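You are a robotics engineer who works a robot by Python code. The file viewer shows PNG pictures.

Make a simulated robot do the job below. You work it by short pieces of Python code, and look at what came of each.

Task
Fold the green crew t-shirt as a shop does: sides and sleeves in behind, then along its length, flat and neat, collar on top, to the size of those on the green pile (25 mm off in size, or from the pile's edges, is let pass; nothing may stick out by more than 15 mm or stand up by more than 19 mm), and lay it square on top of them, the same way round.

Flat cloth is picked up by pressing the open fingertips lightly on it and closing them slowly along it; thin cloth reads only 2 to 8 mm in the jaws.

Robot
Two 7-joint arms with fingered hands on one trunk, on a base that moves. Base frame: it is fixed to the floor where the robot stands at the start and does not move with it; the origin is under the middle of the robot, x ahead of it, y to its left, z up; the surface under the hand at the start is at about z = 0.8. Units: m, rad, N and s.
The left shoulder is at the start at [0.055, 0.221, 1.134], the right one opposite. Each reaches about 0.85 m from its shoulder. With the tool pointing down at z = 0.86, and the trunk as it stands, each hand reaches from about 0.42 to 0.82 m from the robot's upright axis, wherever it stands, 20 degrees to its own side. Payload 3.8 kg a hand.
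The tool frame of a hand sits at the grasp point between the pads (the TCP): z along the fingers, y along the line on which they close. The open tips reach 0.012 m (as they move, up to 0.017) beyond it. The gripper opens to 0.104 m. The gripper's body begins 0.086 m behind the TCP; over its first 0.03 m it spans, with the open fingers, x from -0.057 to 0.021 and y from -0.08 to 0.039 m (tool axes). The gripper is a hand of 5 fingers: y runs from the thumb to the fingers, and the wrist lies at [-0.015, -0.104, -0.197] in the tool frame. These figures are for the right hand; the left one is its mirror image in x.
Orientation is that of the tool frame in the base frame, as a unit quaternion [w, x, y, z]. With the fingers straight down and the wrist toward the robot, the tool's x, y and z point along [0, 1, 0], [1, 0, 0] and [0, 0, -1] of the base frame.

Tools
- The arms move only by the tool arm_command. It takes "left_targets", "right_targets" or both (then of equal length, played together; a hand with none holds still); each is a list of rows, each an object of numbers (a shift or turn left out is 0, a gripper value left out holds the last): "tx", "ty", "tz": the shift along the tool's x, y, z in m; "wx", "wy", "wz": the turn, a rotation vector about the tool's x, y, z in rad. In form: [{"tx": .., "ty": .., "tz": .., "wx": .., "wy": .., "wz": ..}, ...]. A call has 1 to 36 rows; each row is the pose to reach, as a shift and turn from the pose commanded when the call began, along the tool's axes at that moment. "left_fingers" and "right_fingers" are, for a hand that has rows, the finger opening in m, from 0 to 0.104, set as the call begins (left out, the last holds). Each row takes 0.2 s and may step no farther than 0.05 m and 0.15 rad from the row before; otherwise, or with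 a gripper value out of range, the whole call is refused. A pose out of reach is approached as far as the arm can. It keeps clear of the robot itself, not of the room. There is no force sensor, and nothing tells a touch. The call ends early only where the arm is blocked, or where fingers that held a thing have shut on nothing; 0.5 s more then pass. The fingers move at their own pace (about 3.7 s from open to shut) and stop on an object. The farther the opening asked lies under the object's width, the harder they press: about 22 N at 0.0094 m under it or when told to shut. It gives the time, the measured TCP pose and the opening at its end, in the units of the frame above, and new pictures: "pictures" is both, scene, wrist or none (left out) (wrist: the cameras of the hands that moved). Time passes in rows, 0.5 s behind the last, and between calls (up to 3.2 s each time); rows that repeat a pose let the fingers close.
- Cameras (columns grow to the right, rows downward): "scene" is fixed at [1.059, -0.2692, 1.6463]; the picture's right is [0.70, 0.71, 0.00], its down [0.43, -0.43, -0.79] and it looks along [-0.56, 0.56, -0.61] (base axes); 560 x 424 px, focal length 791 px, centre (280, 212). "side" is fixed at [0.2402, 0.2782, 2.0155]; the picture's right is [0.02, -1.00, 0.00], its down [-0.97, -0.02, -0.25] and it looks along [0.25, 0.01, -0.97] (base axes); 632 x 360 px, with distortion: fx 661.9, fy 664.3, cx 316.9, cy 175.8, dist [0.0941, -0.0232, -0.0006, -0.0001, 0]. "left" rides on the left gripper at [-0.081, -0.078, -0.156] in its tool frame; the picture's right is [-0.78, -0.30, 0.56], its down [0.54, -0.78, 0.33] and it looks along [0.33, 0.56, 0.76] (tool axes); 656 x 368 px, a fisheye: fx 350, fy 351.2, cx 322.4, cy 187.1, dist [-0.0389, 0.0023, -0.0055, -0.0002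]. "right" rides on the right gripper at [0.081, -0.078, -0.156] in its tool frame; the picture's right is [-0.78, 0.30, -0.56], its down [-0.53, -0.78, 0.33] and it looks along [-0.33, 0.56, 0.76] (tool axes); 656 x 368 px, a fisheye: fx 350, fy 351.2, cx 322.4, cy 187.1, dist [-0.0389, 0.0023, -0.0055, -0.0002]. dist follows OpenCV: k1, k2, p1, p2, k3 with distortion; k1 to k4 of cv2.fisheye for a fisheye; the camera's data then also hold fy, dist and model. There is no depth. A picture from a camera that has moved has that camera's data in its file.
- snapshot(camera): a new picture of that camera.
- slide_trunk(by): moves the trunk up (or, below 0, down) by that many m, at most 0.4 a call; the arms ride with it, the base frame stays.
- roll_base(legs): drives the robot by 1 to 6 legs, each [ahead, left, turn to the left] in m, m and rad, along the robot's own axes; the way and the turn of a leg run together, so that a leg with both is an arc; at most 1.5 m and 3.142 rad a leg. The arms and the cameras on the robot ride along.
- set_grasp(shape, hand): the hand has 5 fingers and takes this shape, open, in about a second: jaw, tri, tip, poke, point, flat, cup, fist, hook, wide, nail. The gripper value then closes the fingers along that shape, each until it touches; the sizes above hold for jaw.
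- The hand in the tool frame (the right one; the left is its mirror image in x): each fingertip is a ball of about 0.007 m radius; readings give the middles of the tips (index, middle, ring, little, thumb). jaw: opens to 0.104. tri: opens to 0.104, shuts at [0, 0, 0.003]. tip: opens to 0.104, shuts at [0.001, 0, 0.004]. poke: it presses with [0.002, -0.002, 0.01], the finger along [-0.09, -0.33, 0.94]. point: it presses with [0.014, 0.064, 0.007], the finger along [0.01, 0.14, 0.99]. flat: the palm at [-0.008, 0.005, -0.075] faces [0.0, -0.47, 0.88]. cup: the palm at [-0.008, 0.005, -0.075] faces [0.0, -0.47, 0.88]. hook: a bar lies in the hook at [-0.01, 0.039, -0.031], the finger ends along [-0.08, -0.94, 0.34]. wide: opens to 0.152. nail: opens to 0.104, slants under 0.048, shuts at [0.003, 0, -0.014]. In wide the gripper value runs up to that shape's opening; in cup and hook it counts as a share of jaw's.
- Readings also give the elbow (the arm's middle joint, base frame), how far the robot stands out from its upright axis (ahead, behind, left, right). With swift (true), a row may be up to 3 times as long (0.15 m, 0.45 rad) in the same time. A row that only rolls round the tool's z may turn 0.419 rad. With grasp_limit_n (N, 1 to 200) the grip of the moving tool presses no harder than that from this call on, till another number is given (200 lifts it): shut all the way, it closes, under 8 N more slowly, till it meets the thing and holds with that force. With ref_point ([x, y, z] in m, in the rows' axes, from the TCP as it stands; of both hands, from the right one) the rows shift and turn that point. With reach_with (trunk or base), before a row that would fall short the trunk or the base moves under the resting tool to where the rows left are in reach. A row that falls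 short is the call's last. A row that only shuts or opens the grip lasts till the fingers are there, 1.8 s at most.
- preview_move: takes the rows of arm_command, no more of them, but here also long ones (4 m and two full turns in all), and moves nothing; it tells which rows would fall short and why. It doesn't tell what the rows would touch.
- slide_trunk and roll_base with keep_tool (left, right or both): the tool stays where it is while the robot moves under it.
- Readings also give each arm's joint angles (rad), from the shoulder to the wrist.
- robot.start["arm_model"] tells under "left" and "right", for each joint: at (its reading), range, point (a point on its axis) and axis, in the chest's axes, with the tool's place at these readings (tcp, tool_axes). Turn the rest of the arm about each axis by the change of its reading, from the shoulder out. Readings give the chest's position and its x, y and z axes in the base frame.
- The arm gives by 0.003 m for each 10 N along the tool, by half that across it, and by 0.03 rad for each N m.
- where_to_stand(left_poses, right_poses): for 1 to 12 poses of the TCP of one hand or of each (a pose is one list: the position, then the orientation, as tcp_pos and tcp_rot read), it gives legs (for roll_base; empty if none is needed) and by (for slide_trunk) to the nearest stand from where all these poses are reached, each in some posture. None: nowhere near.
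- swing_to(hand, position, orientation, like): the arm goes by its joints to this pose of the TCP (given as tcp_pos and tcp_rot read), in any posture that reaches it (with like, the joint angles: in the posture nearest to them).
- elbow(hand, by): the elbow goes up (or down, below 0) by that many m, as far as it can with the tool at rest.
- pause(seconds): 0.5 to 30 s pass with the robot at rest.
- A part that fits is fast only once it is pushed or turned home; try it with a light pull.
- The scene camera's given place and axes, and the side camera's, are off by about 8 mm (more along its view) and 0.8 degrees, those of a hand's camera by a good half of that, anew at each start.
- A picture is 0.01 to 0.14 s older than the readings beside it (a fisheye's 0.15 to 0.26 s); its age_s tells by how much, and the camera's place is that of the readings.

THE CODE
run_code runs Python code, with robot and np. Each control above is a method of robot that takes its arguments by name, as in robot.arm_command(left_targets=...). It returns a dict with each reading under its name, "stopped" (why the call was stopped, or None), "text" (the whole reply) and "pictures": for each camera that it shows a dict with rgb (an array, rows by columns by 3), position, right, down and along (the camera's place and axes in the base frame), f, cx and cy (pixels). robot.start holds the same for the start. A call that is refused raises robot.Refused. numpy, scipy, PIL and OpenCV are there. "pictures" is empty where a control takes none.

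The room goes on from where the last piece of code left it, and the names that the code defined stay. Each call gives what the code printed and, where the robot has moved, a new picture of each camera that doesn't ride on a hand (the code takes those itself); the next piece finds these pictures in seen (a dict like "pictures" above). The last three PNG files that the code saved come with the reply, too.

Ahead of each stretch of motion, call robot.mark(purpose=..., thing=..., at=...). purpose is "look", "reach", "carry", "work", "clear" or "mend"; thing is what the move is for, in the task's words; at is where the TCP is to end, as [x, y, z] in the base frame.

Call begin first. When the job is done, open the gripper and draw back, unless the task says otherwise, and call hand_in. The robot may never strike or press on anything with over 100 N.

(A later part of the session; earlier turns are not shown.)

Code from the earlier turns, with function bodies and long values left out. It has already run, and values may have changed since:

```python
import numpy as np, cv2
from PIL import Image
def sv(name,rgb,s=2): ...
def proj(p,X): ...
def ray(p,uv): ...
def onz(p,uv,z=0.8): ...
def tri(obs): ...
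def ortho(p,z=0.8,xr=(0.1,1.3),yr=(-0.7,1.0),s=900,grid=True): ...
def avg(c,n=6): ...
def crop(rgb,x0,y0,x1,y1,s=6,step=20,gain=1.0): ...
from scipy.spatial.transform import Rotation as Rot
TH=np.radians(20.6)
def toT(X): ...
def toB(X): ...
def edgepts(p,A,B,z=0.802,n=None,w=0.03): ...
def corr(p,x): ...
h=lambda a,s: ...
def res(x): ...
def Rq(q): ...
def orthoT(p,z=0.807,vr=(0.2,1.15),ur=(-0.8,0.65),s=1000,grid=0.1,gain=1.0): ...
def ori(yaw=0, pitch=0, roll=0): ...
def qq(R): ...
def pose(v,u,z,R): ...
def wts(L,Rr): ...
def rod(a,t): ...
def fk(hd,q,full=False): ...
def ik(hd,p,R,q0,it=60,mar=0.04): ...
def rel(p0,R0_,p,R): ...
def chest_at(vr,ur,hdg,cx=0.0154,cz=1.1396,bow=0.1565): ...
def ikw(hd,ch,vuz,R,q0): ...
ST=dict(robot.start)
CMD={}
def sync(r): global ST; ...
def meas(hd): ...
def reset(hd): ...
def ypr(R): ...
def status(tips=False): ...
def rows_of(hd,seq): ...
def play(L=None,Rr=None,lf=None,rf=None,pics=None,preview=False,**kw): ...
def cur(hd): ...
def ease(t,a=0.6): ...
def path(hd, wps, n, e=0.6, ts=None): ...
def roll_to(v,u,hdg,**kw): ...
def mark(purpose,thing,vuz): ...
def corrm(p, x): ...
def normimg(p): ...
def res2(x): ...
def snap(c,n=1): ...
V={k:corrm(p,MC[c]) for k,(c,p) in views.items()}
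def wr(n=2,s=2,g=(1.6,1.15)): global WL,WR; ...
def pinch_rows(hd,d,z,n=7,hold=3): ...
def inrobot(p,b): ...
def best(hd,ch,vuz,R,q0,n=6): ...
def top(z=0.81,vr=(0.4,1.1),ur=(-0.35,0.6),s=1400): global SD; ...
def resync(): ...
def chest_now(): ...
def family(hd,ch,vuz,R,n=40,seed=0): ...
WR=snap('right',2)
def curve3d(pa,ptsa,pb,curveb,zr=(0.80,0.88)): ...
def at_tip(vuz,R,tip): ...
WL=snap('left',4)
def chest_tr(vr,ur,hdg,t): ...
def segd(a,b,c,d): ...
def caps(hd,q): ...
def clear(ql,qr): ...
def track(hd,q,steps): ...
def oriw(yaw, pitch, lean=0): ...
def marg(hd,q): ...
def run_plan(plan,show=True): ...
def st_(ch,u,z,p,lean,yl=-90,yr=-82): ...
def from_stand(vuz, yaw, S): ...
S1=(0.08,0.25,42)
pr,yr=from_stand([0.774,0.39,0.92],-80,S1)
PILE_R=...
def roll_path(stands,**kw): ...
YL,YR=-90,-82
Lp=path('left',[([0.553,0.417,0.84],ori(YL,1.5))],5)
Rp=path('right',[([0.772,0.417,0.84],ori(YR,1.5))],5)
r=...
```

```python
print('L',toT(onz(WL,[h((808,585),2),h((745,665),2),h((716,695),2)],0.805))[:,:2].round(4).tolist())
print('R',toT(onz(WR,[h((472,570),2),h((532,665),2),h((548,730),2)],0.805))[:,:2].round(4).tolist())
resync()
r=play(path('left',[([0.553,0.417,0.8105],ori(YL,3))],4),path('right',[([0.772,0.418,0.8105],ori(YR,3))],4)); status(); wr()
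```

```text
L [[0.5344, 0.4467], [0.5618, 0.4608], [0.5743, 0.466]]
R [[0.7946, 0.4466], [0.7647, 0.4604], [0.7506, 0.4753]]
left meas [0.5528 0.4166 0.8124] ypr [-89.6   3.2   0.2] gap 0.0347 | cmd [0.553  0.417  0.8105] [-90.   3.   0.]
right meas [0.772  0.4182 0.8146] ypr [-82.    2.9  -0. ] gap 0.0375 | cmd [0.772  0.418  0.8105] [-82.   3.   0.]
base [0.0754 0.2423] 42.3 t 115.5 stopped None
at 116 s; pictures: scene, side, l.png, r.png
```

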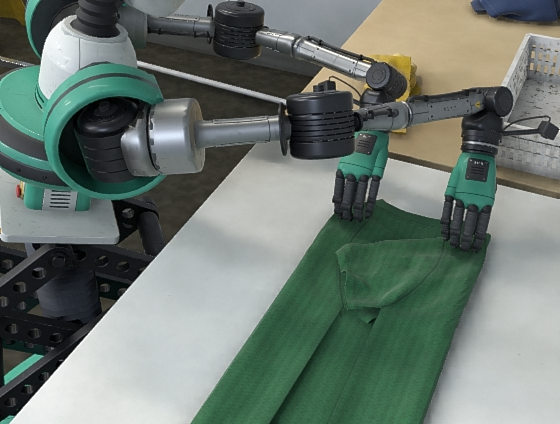

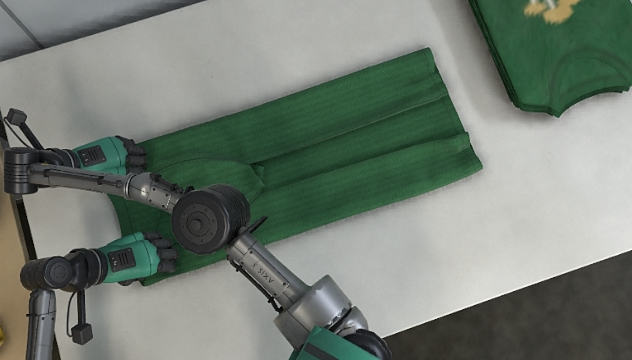

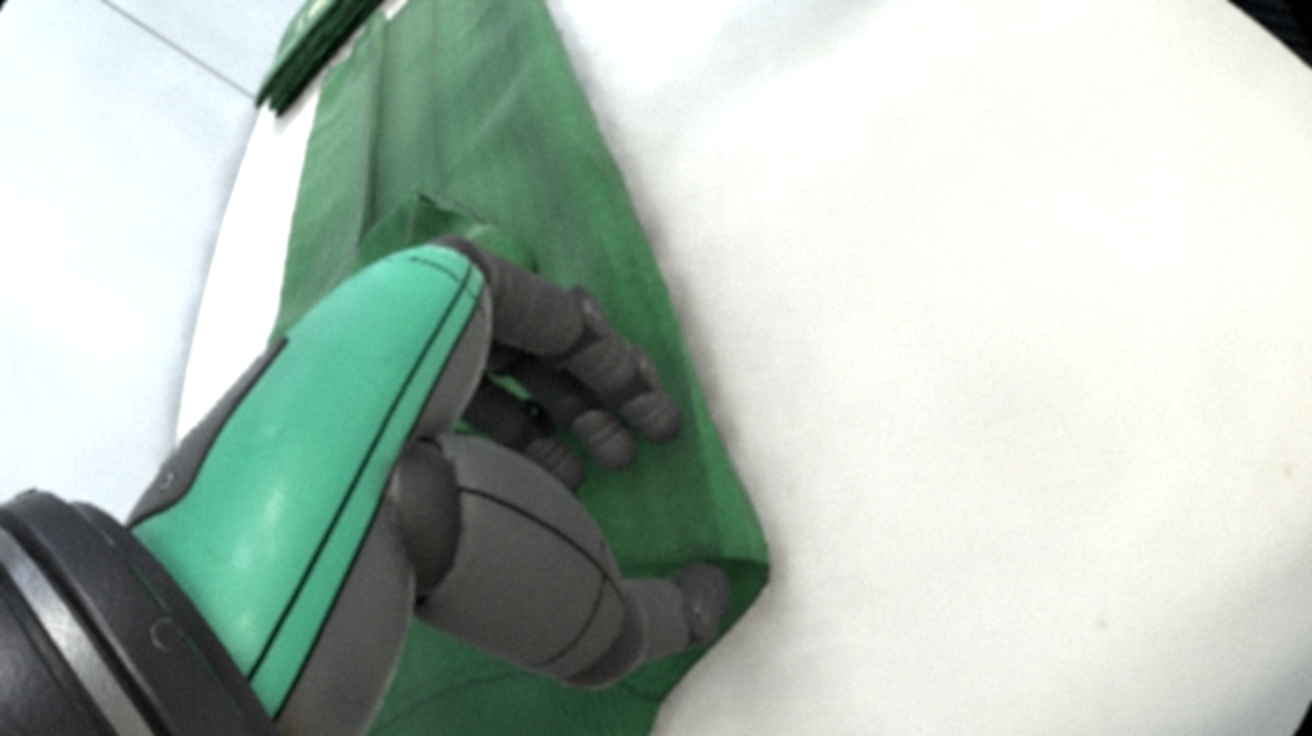

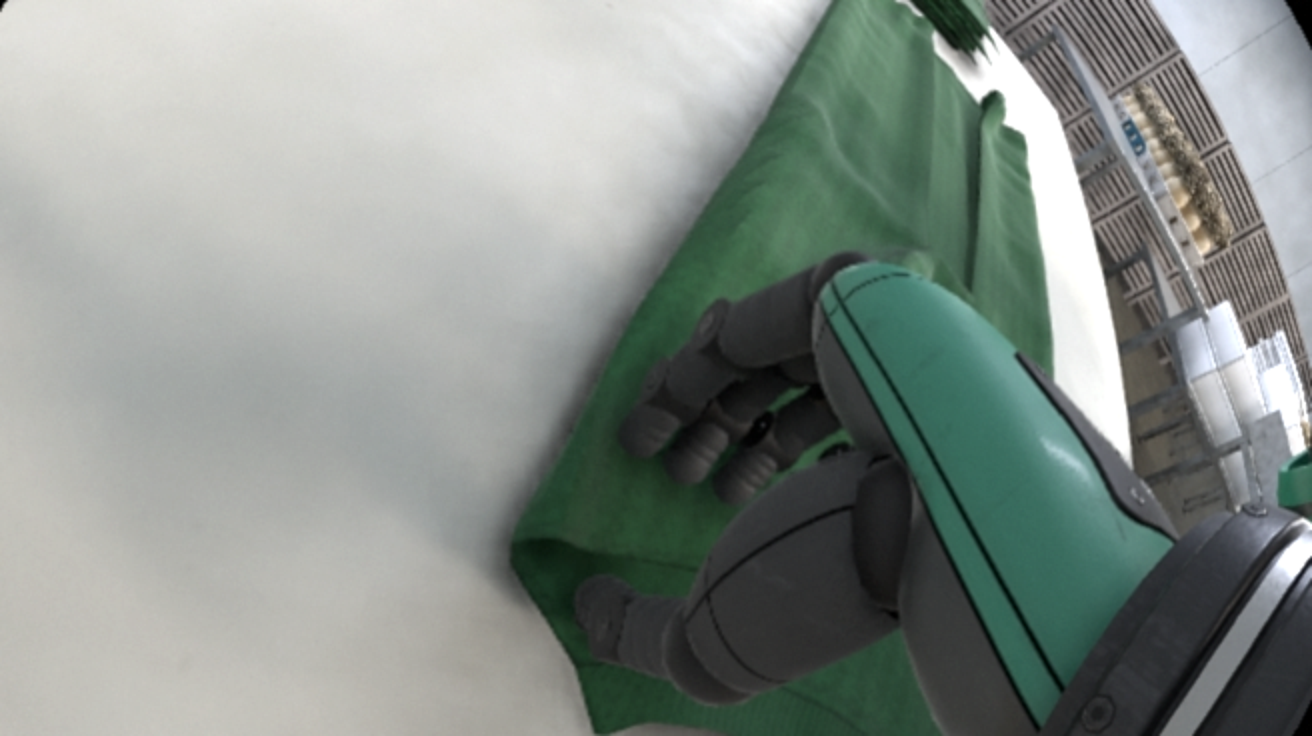

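```python
mark('work','pinch the shoulders of the green t-shirt',[0.553,0.395,0.809])
r=play(pinch_rows('left',[0,-0.021],0.8085,7,2),pinch_rows('right',[0.002,-0.021],0.8115,7,2),lf=0,rf=0); status(True)
WL=snap('left',4); WR=snap('right',2); Image.fromarray(np.hstack([np.clip(WL['rgb']*1.6,0,255).astype(np.uint8),WR['rgb']])).save('a.png')
mark('work','fold the green t-shirt along its length',[0.553,0.33,0.945])
def two(wps,n,e=0.6,ts=None,vl=0.553,vr=0.774):
    return (path('left',[([vl,u,z],oriw(yl,p,ln)) for u,z,p,ln,yl,yr in wps],n,e,ts),path('right',[([vr,u,z],oriw(yr,p,ln)) for u,z,p,ln,yl,yr in wps],n,e,ts))
Lp,Rp=two([(0.386,0.85,-3,2,YL,YR),(0.36,0.90,-9,5,YL,YR),(0.33,0.945,-15,8,YL,YR)],10)
r=play(Lp,Rp,preview=True)
if 'short' not in r['text']:
    r=play(Lp,Rp); status(); wr()
```

```text
left meas [0.5531 0.3958 0.8127] ypr [-89.6   3.2   0.3] gap 0.0000 | cmd [0.553  0.396  0.8085] [-90.   3.   0.]
   tips [[-0.0099, 0.0043, 0.0036], [0.0111, 0.0047, 0.0036], [0.0283, -0.0004, -0.0002], [0.0421, 0.0015, -0.0117], [-0.0003, -0.0119, 0.0039]]
right meas [0.7739 0.398  0.8159] ypr [-82.    2.9  -0. ] gap 0.0000 | cmd [0.774  0.397  0.8115] [-82.   3.   0.]
   tips [[0.0057, 0.0022, 0.0043], [-0.0111, 0.0031, 0.004], [-0.028, 0.0007, 0.0004], [-0.0426, 0.0009, -0.0119], [-0.0001, -0.013, 0.0042]]
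base [0.0754 0.2423] 42.3 t 117.9 stopped None
every row is in reach
left meas [0.5527 0.3302 0.9461] ypr [-87.6 -14.7   8.2] gap 0.0000 | cmd [0.553 0.33  0.945] [-87.9 -14.9   8.3]
right meas [0.7738 0.3305 0.9454] ypr [-80.3 -13.5   8.2] gap 0.0000 | cmd [0.774 0.33  0.945] [-80.  -13.7   8.2]
base [0.0754 0.2423] 42.3 t 121.1 stopped None
at 121 s; pictures: scene, side, a.png, l.png, r.png
```

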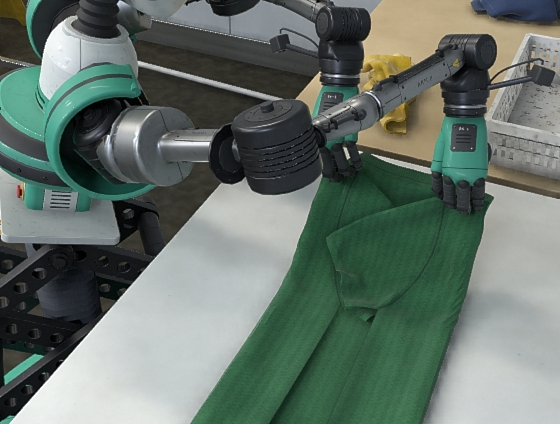

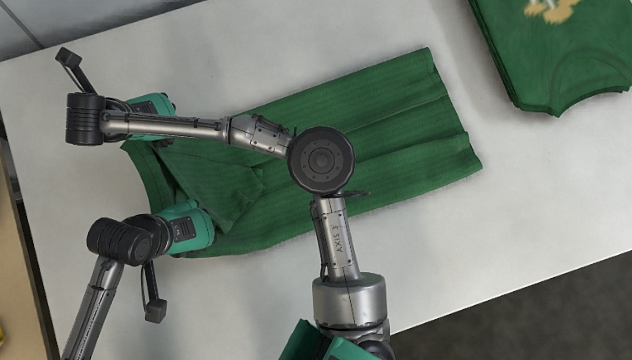

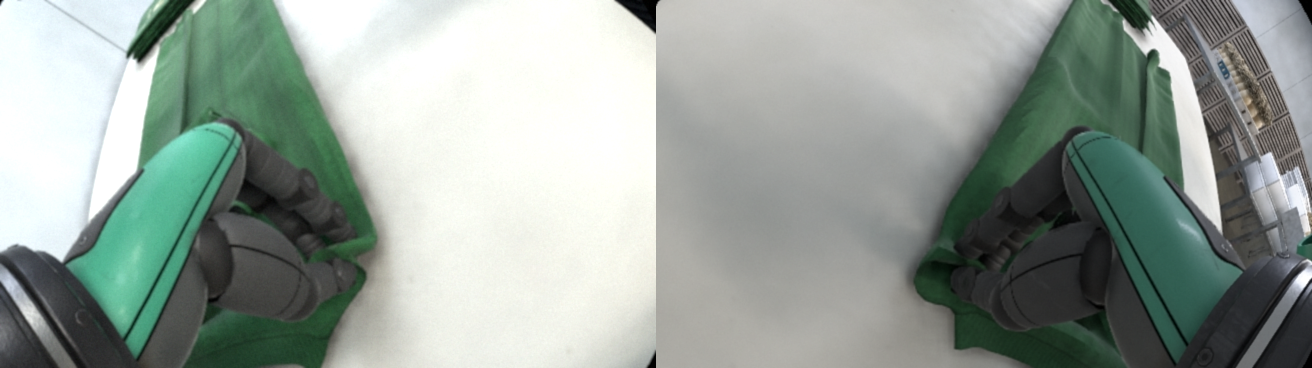

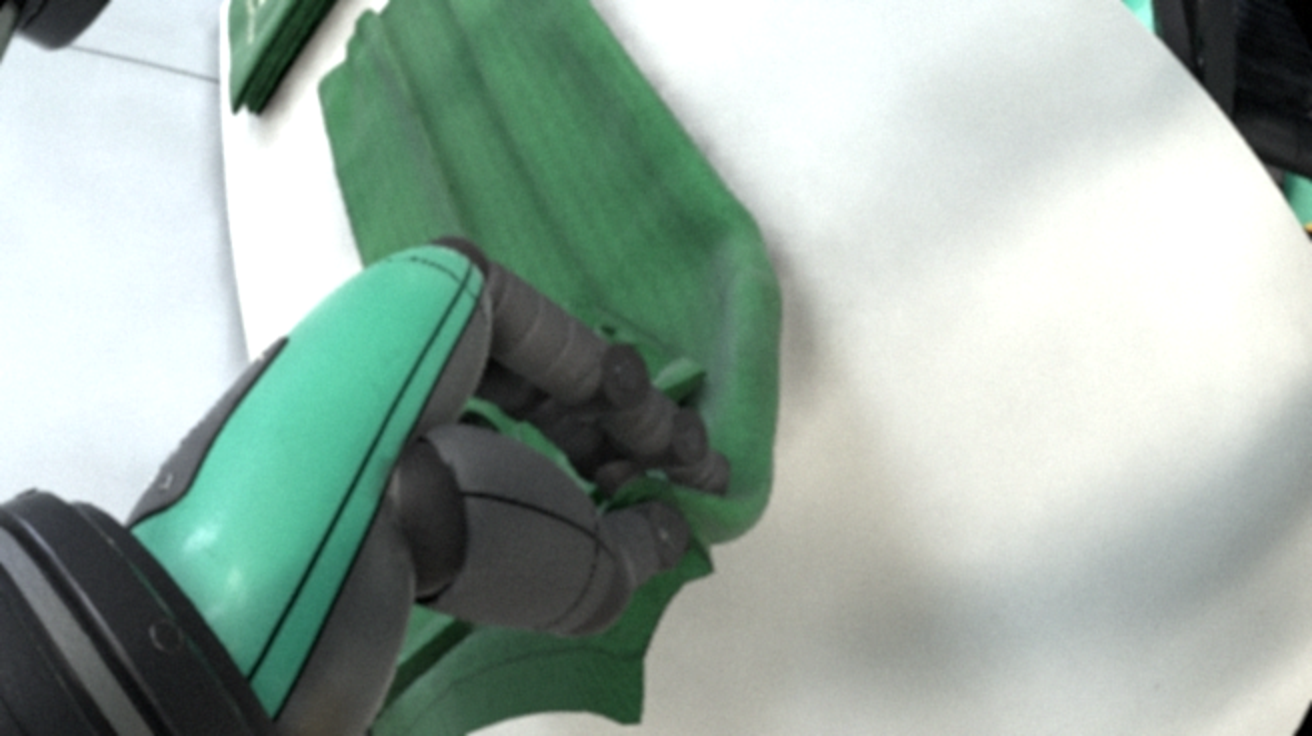

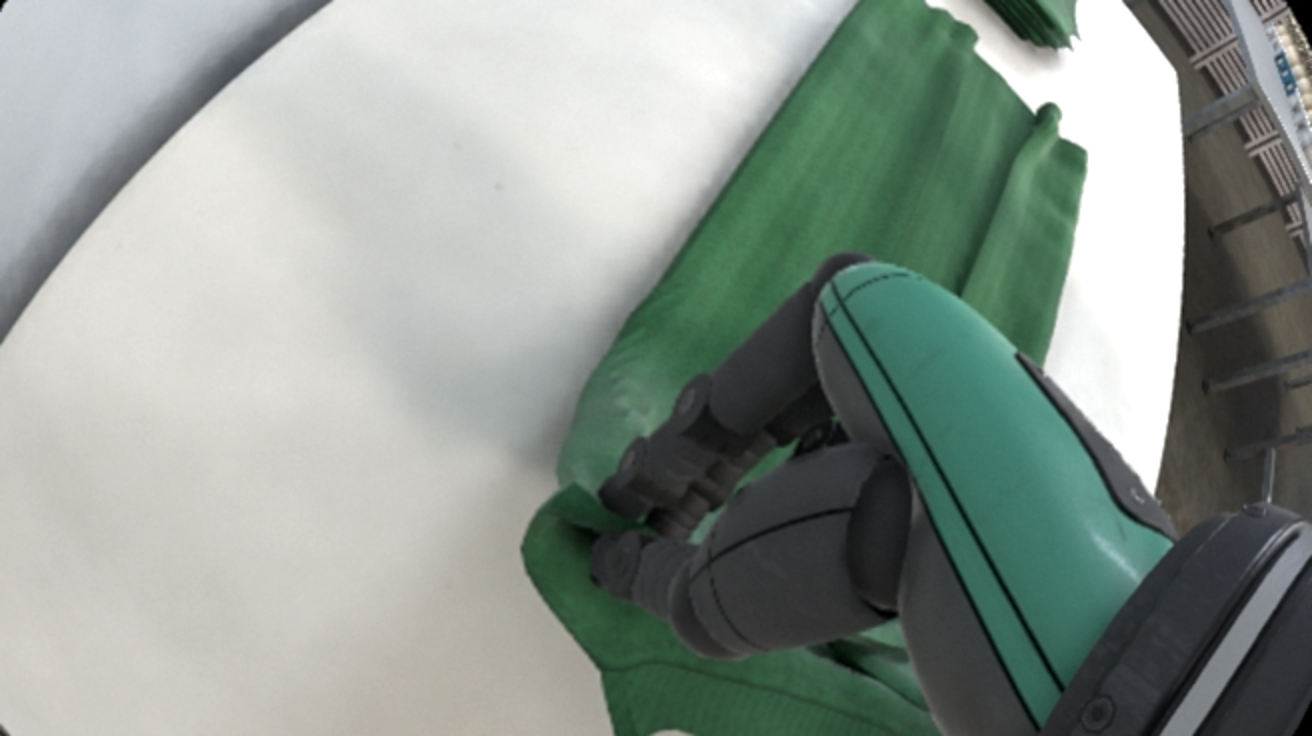

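```python
mark('work','fold the green t-shirt along its length',[0.553,0.19,1.05])
r=roll_path([(0.083,0.135,25)],keep_tool='both'); status()
Lp,Rp=two([(0.265,1.005,-22,12,YL,-85),(0.19,1.05,-29,15,YL,-87)],9)
r=play(Lp,Rp,preview=True)
if 'short' not in r['text'] and not ST['stopped']:
    r=play(Lp,Rp); status(); wr(); print(ST['left_joint angles'],ST['right_joint angles'])
```

```text
left meas [0.5522 0.3316 0.9465] ypr [-87.6 -14.6   8.2] gap 0.0000 | cmd [0.5522 0.3316 0.9453] [-87.9 -14.9   8.3]
right meas [0.7734 0.3318 0.9458] ypr [-80.1 -13.8   8.2] gap 0.0000 | cmd [0.7734 0.3318 0.9452] [-80.  -13.7   8.2]
base [0.0843 0.1527] 27.0 t 124.2 stopped None
every row is in reach
left meas [0.5543 0.1903 1.0512] ypr [-81.5 -27.8  16.9] gap 0.0000 | cmd [0.553 0.19  1.05 ] [-81.8 -27.9  17. ]
right meas [0.7737 0.1901 1.0505] ypr [-79.  -27.1  16.7] gap 0.0000 | cmd [0.774 0.19  1.05 ] [-79.  -27.2  16.9]
base [0.0843 0.1526] 27.0 t 126.5 stopped None
[2.431, -0.154, -1.51, 1.203, 2.007, -1.471, -0.642] [2.44, 0.754, -1.824, 1.325, 1.641, -1.812, 2.501]
at 127 s; pictures: scene, side, l.png, r.png
```

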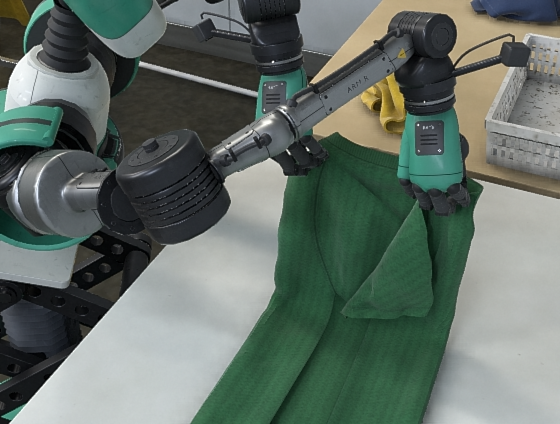

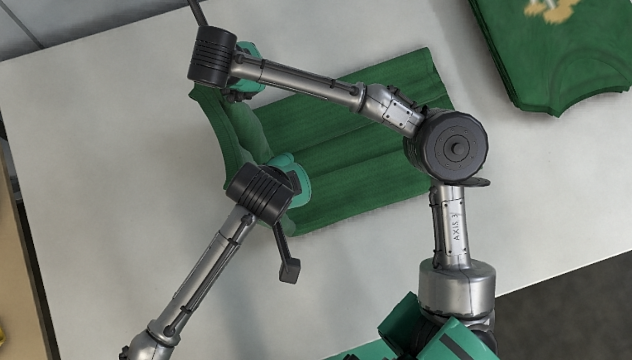

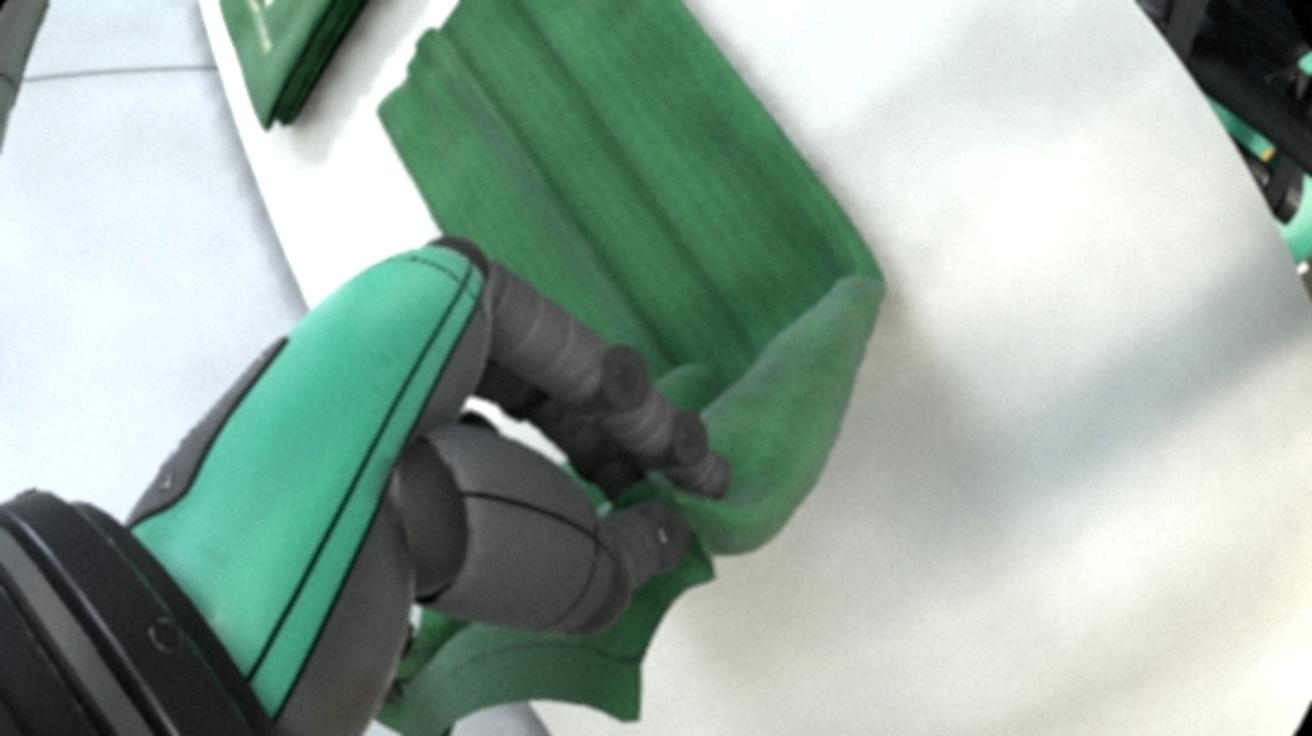

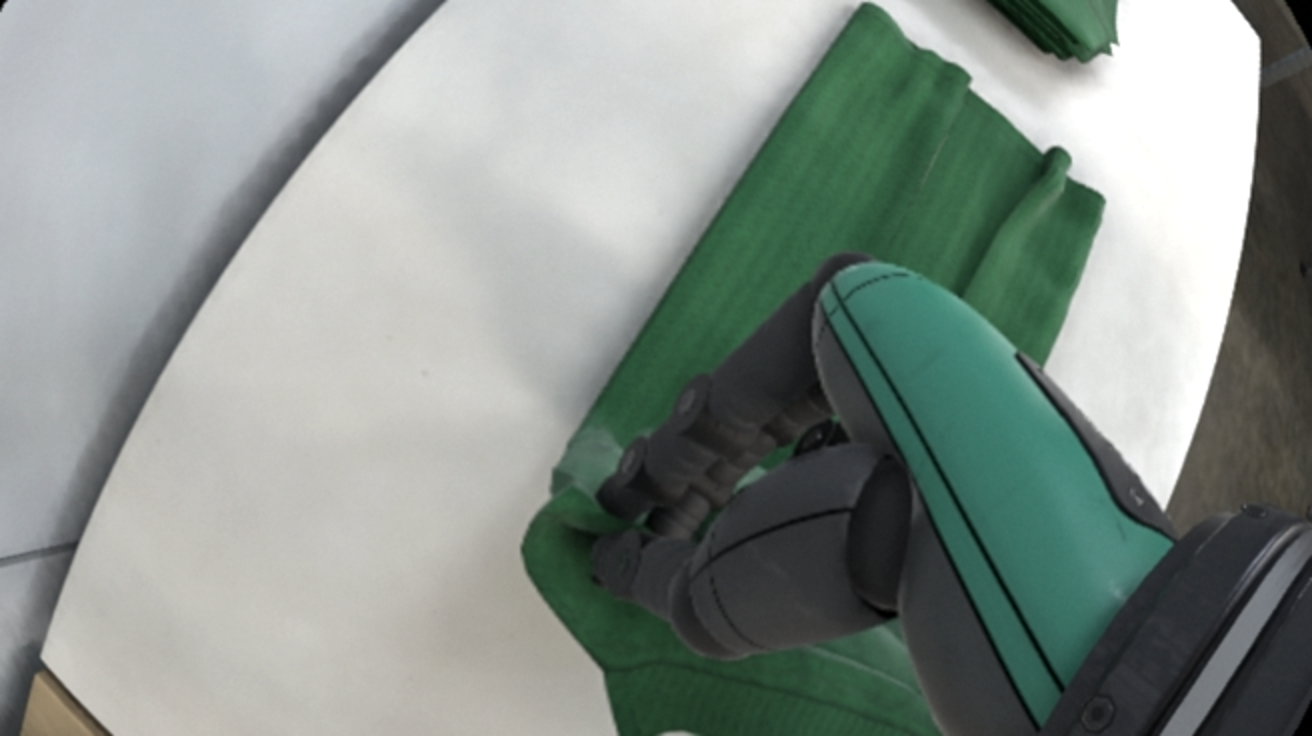

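```python
SC=snap('scene',3); SD=snap('side',3)
Image.fromarray(crop(SC['rgb'],250,120,500,380,4,gain=1.7)).save('a.png')
Image.fromarray(crop(SD['rgb'],170,60,340,250,6,gain=1.9)).save('b.png')
```

```text
at 128 s; pictures: a.png, b.png
```

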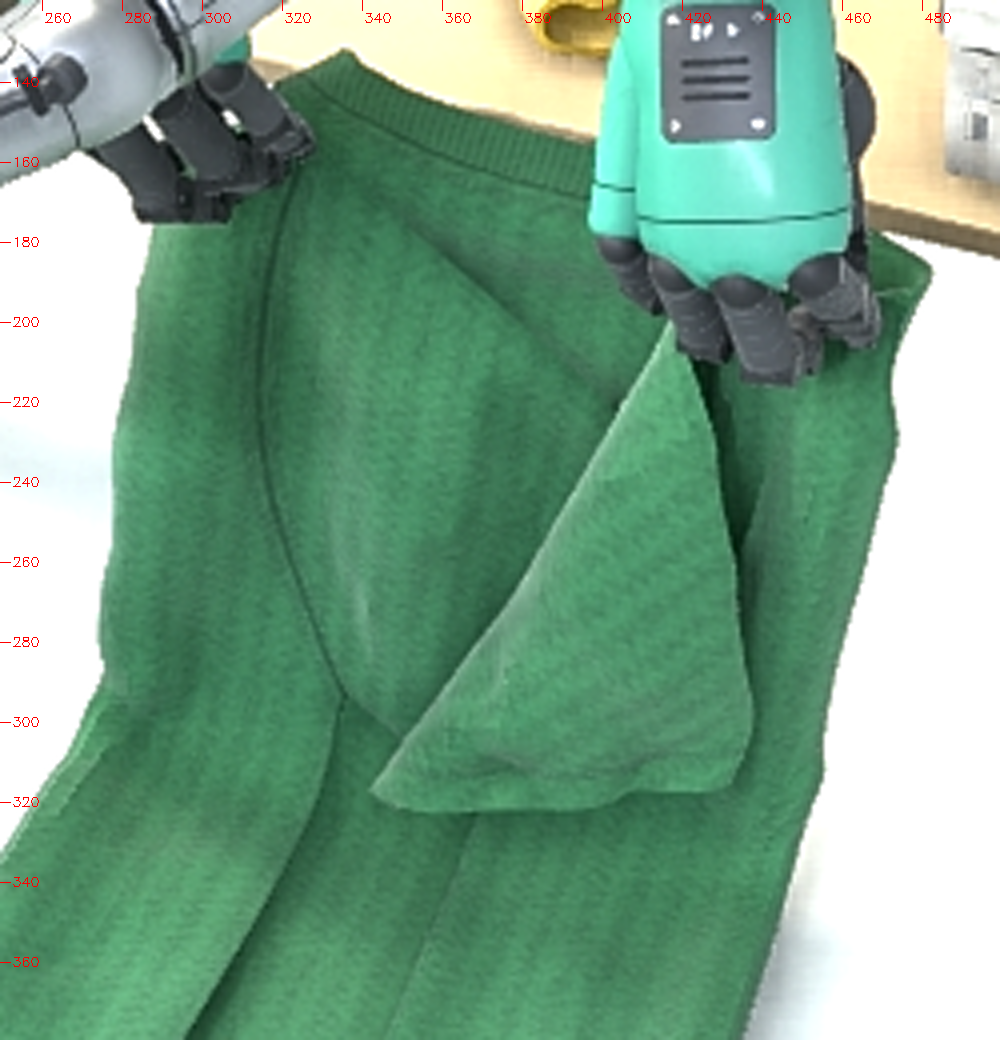

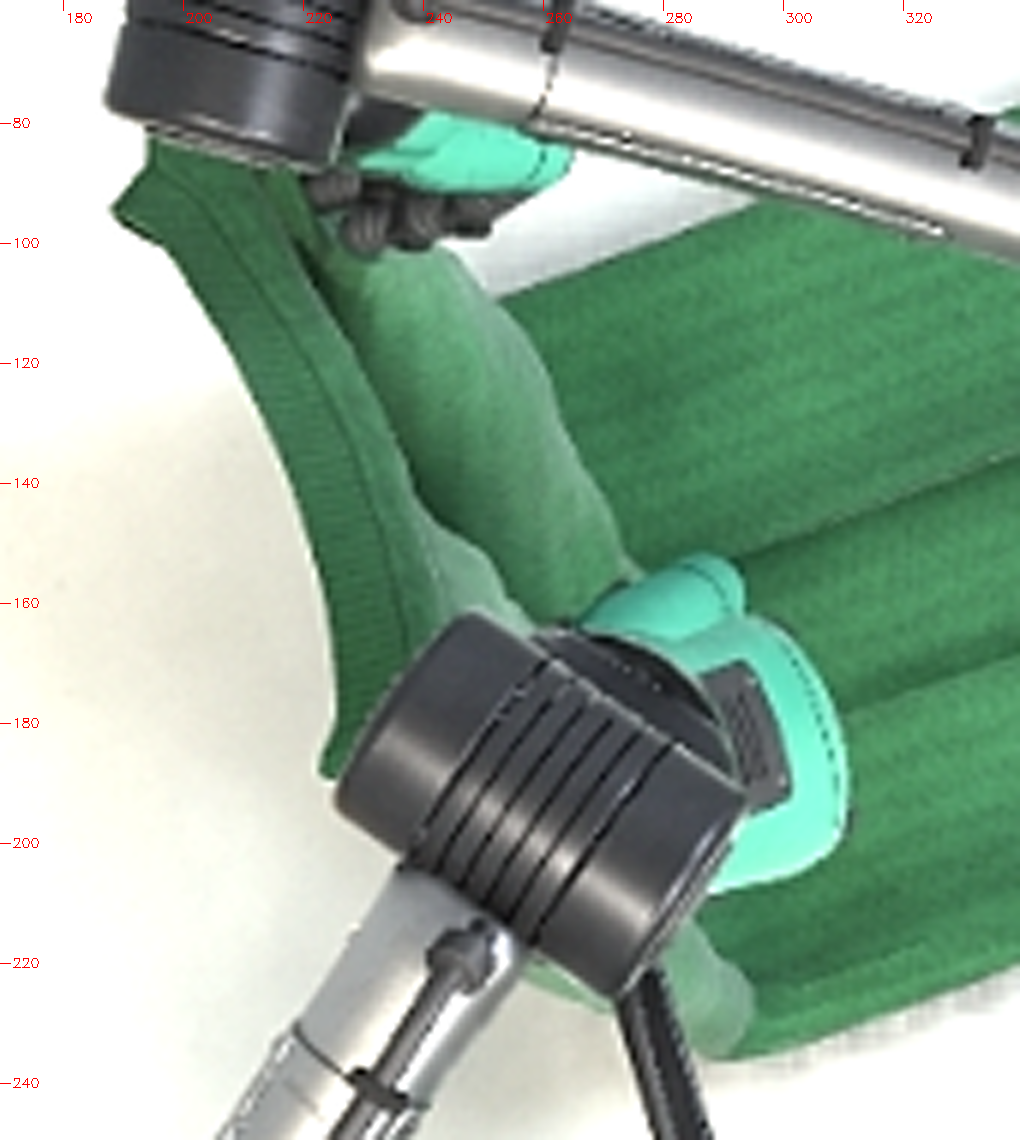

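```python
d=ray(SC,[(432,317)])[0]; o=SC['position']; dT=toT(d); oT=toT(o)
print('tip on planes u=',[np.round(oT+dT*(u-oT[1])/dT[1],3) for u in(0.17,0.15,0.13)], 'fold near corner',toT(onz(SD,[(290,236)],0.815)))
mark('work','fold the green t-shirt along its length',[0.553,-0.01,0.96])
b=ST['robot x, y, heading']; bt=toT([b[0],b[1],0]); hd0=np.degrees(b[2]-TH)
r=roll_path([(bt[0],bt[1]-0.115,hd0)]); status()
r=roll_path([(0.085,-0.135,25)],keep_tool='both'); status()
Lp,Rp=two([(0.035,1.005,-40,14,YL,-88),(-0.01,0.96,-50,11,YL,-90)],7)
r=play(Lp,Rp,preview=True)
if 'short' not in r['text'] and not ST['stopped']:
    r=play(Lp,Rp); status(); wr(); print(ST['left_joint angles'],ST['right_joint angles']); top()
```

```text
tip on planes u= [array([0.761, 0.17 , 0.859]), array([0.765, 0.15 , 0.879]), array([0.768, 0.13 , 0.899])] fold near corner [[0.5291 0.161  0.815 ]]
left meas [0.5547 0.0745 1.0518] ypr [-81.5 -27.8  16.9] gap 0.0000 | cmd [0.5547 0.0745 1.0506] [-81.5 -27.9  17. ]
right meas [0.7749 0.0743 1.0507] ypr [-79.  -27.1  16.7] gap 0.0000 | cmd [0.7749 0.0743 1.0501] [-78.7 -27.2  16.9]
base [0.0842 0.0368] 27.4 t 129.4 stopped None
left meas [0.5541 0.0745 1.0513] ypr [-82.1 -27.8  16.4] gap 0.0000 | cmd [0.5541 0.0745 1.0501] [-81.5 -27.9  17. ]
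right meas [0.7751 0.0736 1.0504] ypr [-79.1 -27.   16.5] gap 0.0000 | cmd [0.7751 0.0736 1.0498] [-78.7 -27.2  16.9]
base [ 0.0843 -0.1324] 24.7 t 133.7 stopped None
every row is in reach
left meas [ 0.5518 -0.0108  0.9614] ypr [-78.1 -48.9  16. ] gap 0.0000 | cmd [ 0.553 -0.01   0.96 ] [-77.2 -48.8  16.8]
right meas [ 0.7726 -0.0103  0.9608] ypr [-77.7 -48.5  16.7] gap 0.0000 | cmd [ 0.774 -0.01   0.96 ] [-77.2 -48.8  16.8]
base [ 0.0843 -0.1323] 24.7 t 135.6 stopped None
[2.332, -0.075, -1.7, 1.395, 1.805, -1.597, -0.564] [2.154, 0.742, -1.688, 1.37, 1.719, -1.421, 2.618]
at 136 s; pictures: scene, side, l.png, r.png, t.png
```

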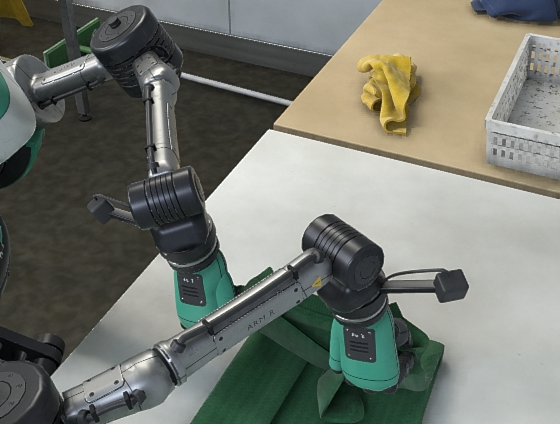

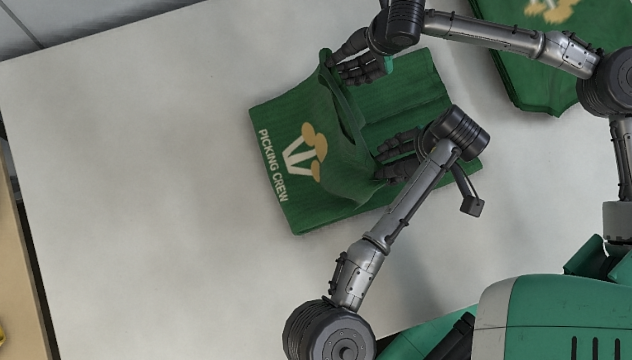

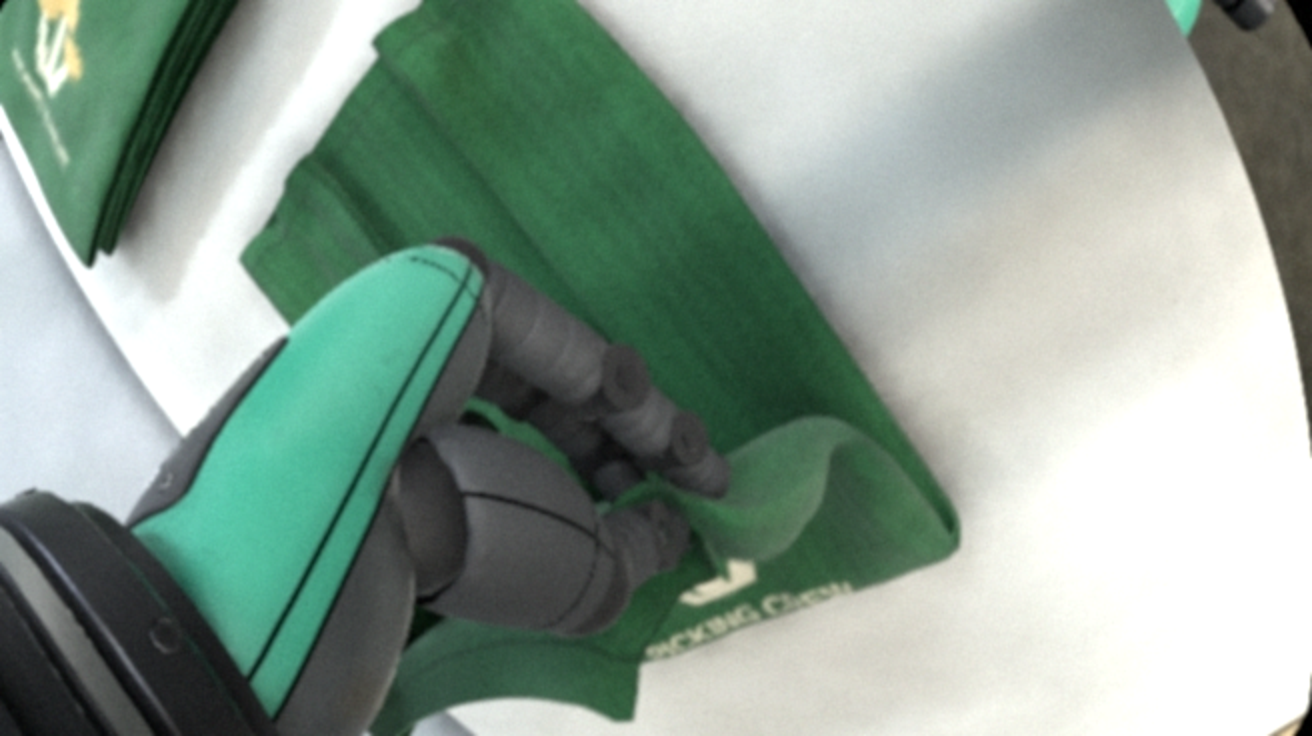

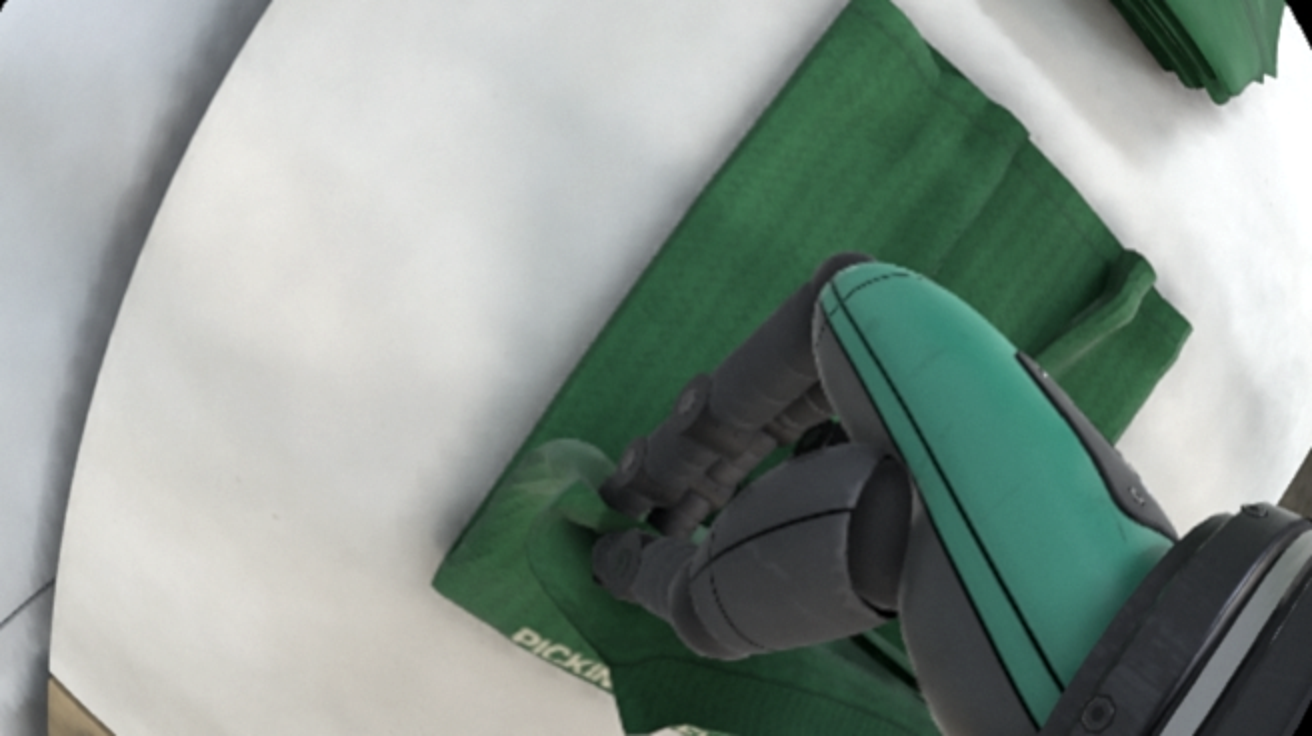

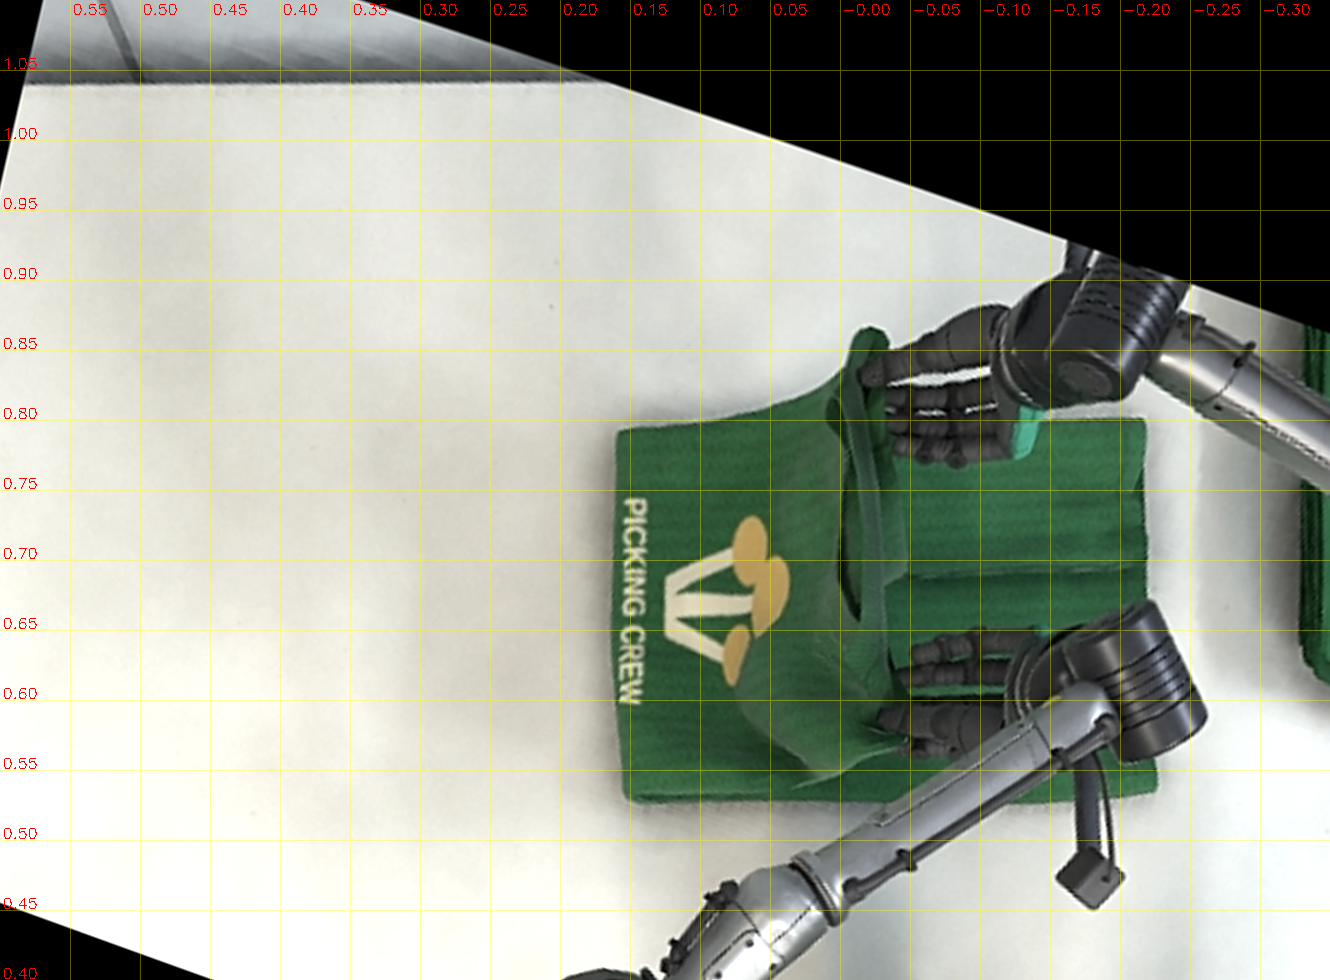

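```python
Image.fromarray(crop(snap('scene',2)['rgb'],230,270,470,424,5,gain=1.9)).save('a.png')
mark('work','fold the green t-shirt along its length',[0.553,-0.145,0.855])
r=roll_path([(0.088,-0.285,25)],keep_tool='both'); status()
Lp,Rp=two([(-0.075,0.94,-56,8,-92,-92),(-0.122,0.895,-62,5,-93,-93),(-0.143,0.855,-66,3,-93,-93)],10,vl=0.551,vr=0.774)
r=play(Lp,Rp,preview=True)
if 'short' not in r['text'] and not ST['stopped']:
    r=play(Lp,Rp); status(); WL=snap('left',4); WR=snap('right',2); Image.fromarray(np.hstack([np.clip(WL['rgb']*1.6,0,255).astype(np.uint8),WR['rgb']])).save('l.png'); print(ST['left_joint angles'],ST['right_joint angles']); top(0.815,(0.42,0.92),(-0.35,0.25),2000)
```

```text
left meas [ 0.5508 -0.0113  0.9619] ypr [-78.3 -48.7  15.7] gap 0.0000 | cmd [ 0.5508 -0.0113  0.9607] [-77.2 -48.8  16.8]
right meas [ 0.7717 -0.0117  0.9608] ypr [-77.4 -48.4  16.7] gap 0.0000 | cmd [ 0.7717 -0.0117  0.9602] [-77.2 -48.8  16.8]
base [ 0.0896 -0.2857] 25.3 t 140.0 stopped None
every row is in reach
left meas [ 0.5494 -0.1434  0.857 ] ypr [-87.9 -65.6   5.9] gap 0.0000 | cmd [ 0.551 -0.143  0.855] [-86.3 -66.    7.4]
right meas [ 0.7743 -0.1437  0.8567] ypr [-86.1 -65.7   7.9] gap 0.0000 | cmd [ 0.774 -0.143  0.855] [-86.3 -66.    7.4]
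base [ 0.0896 -0.2856] 25.3 t 142.5 stopped None
[1.981, -0.208, -1.73, 1.306, 1.445, -1.827, -0.581] [1.868, 0.85, -1.635, 1.415, 1.817, -1.065, 2.553]
at 143 s; pictures: scene, side, a.png, l.png, t.png
```

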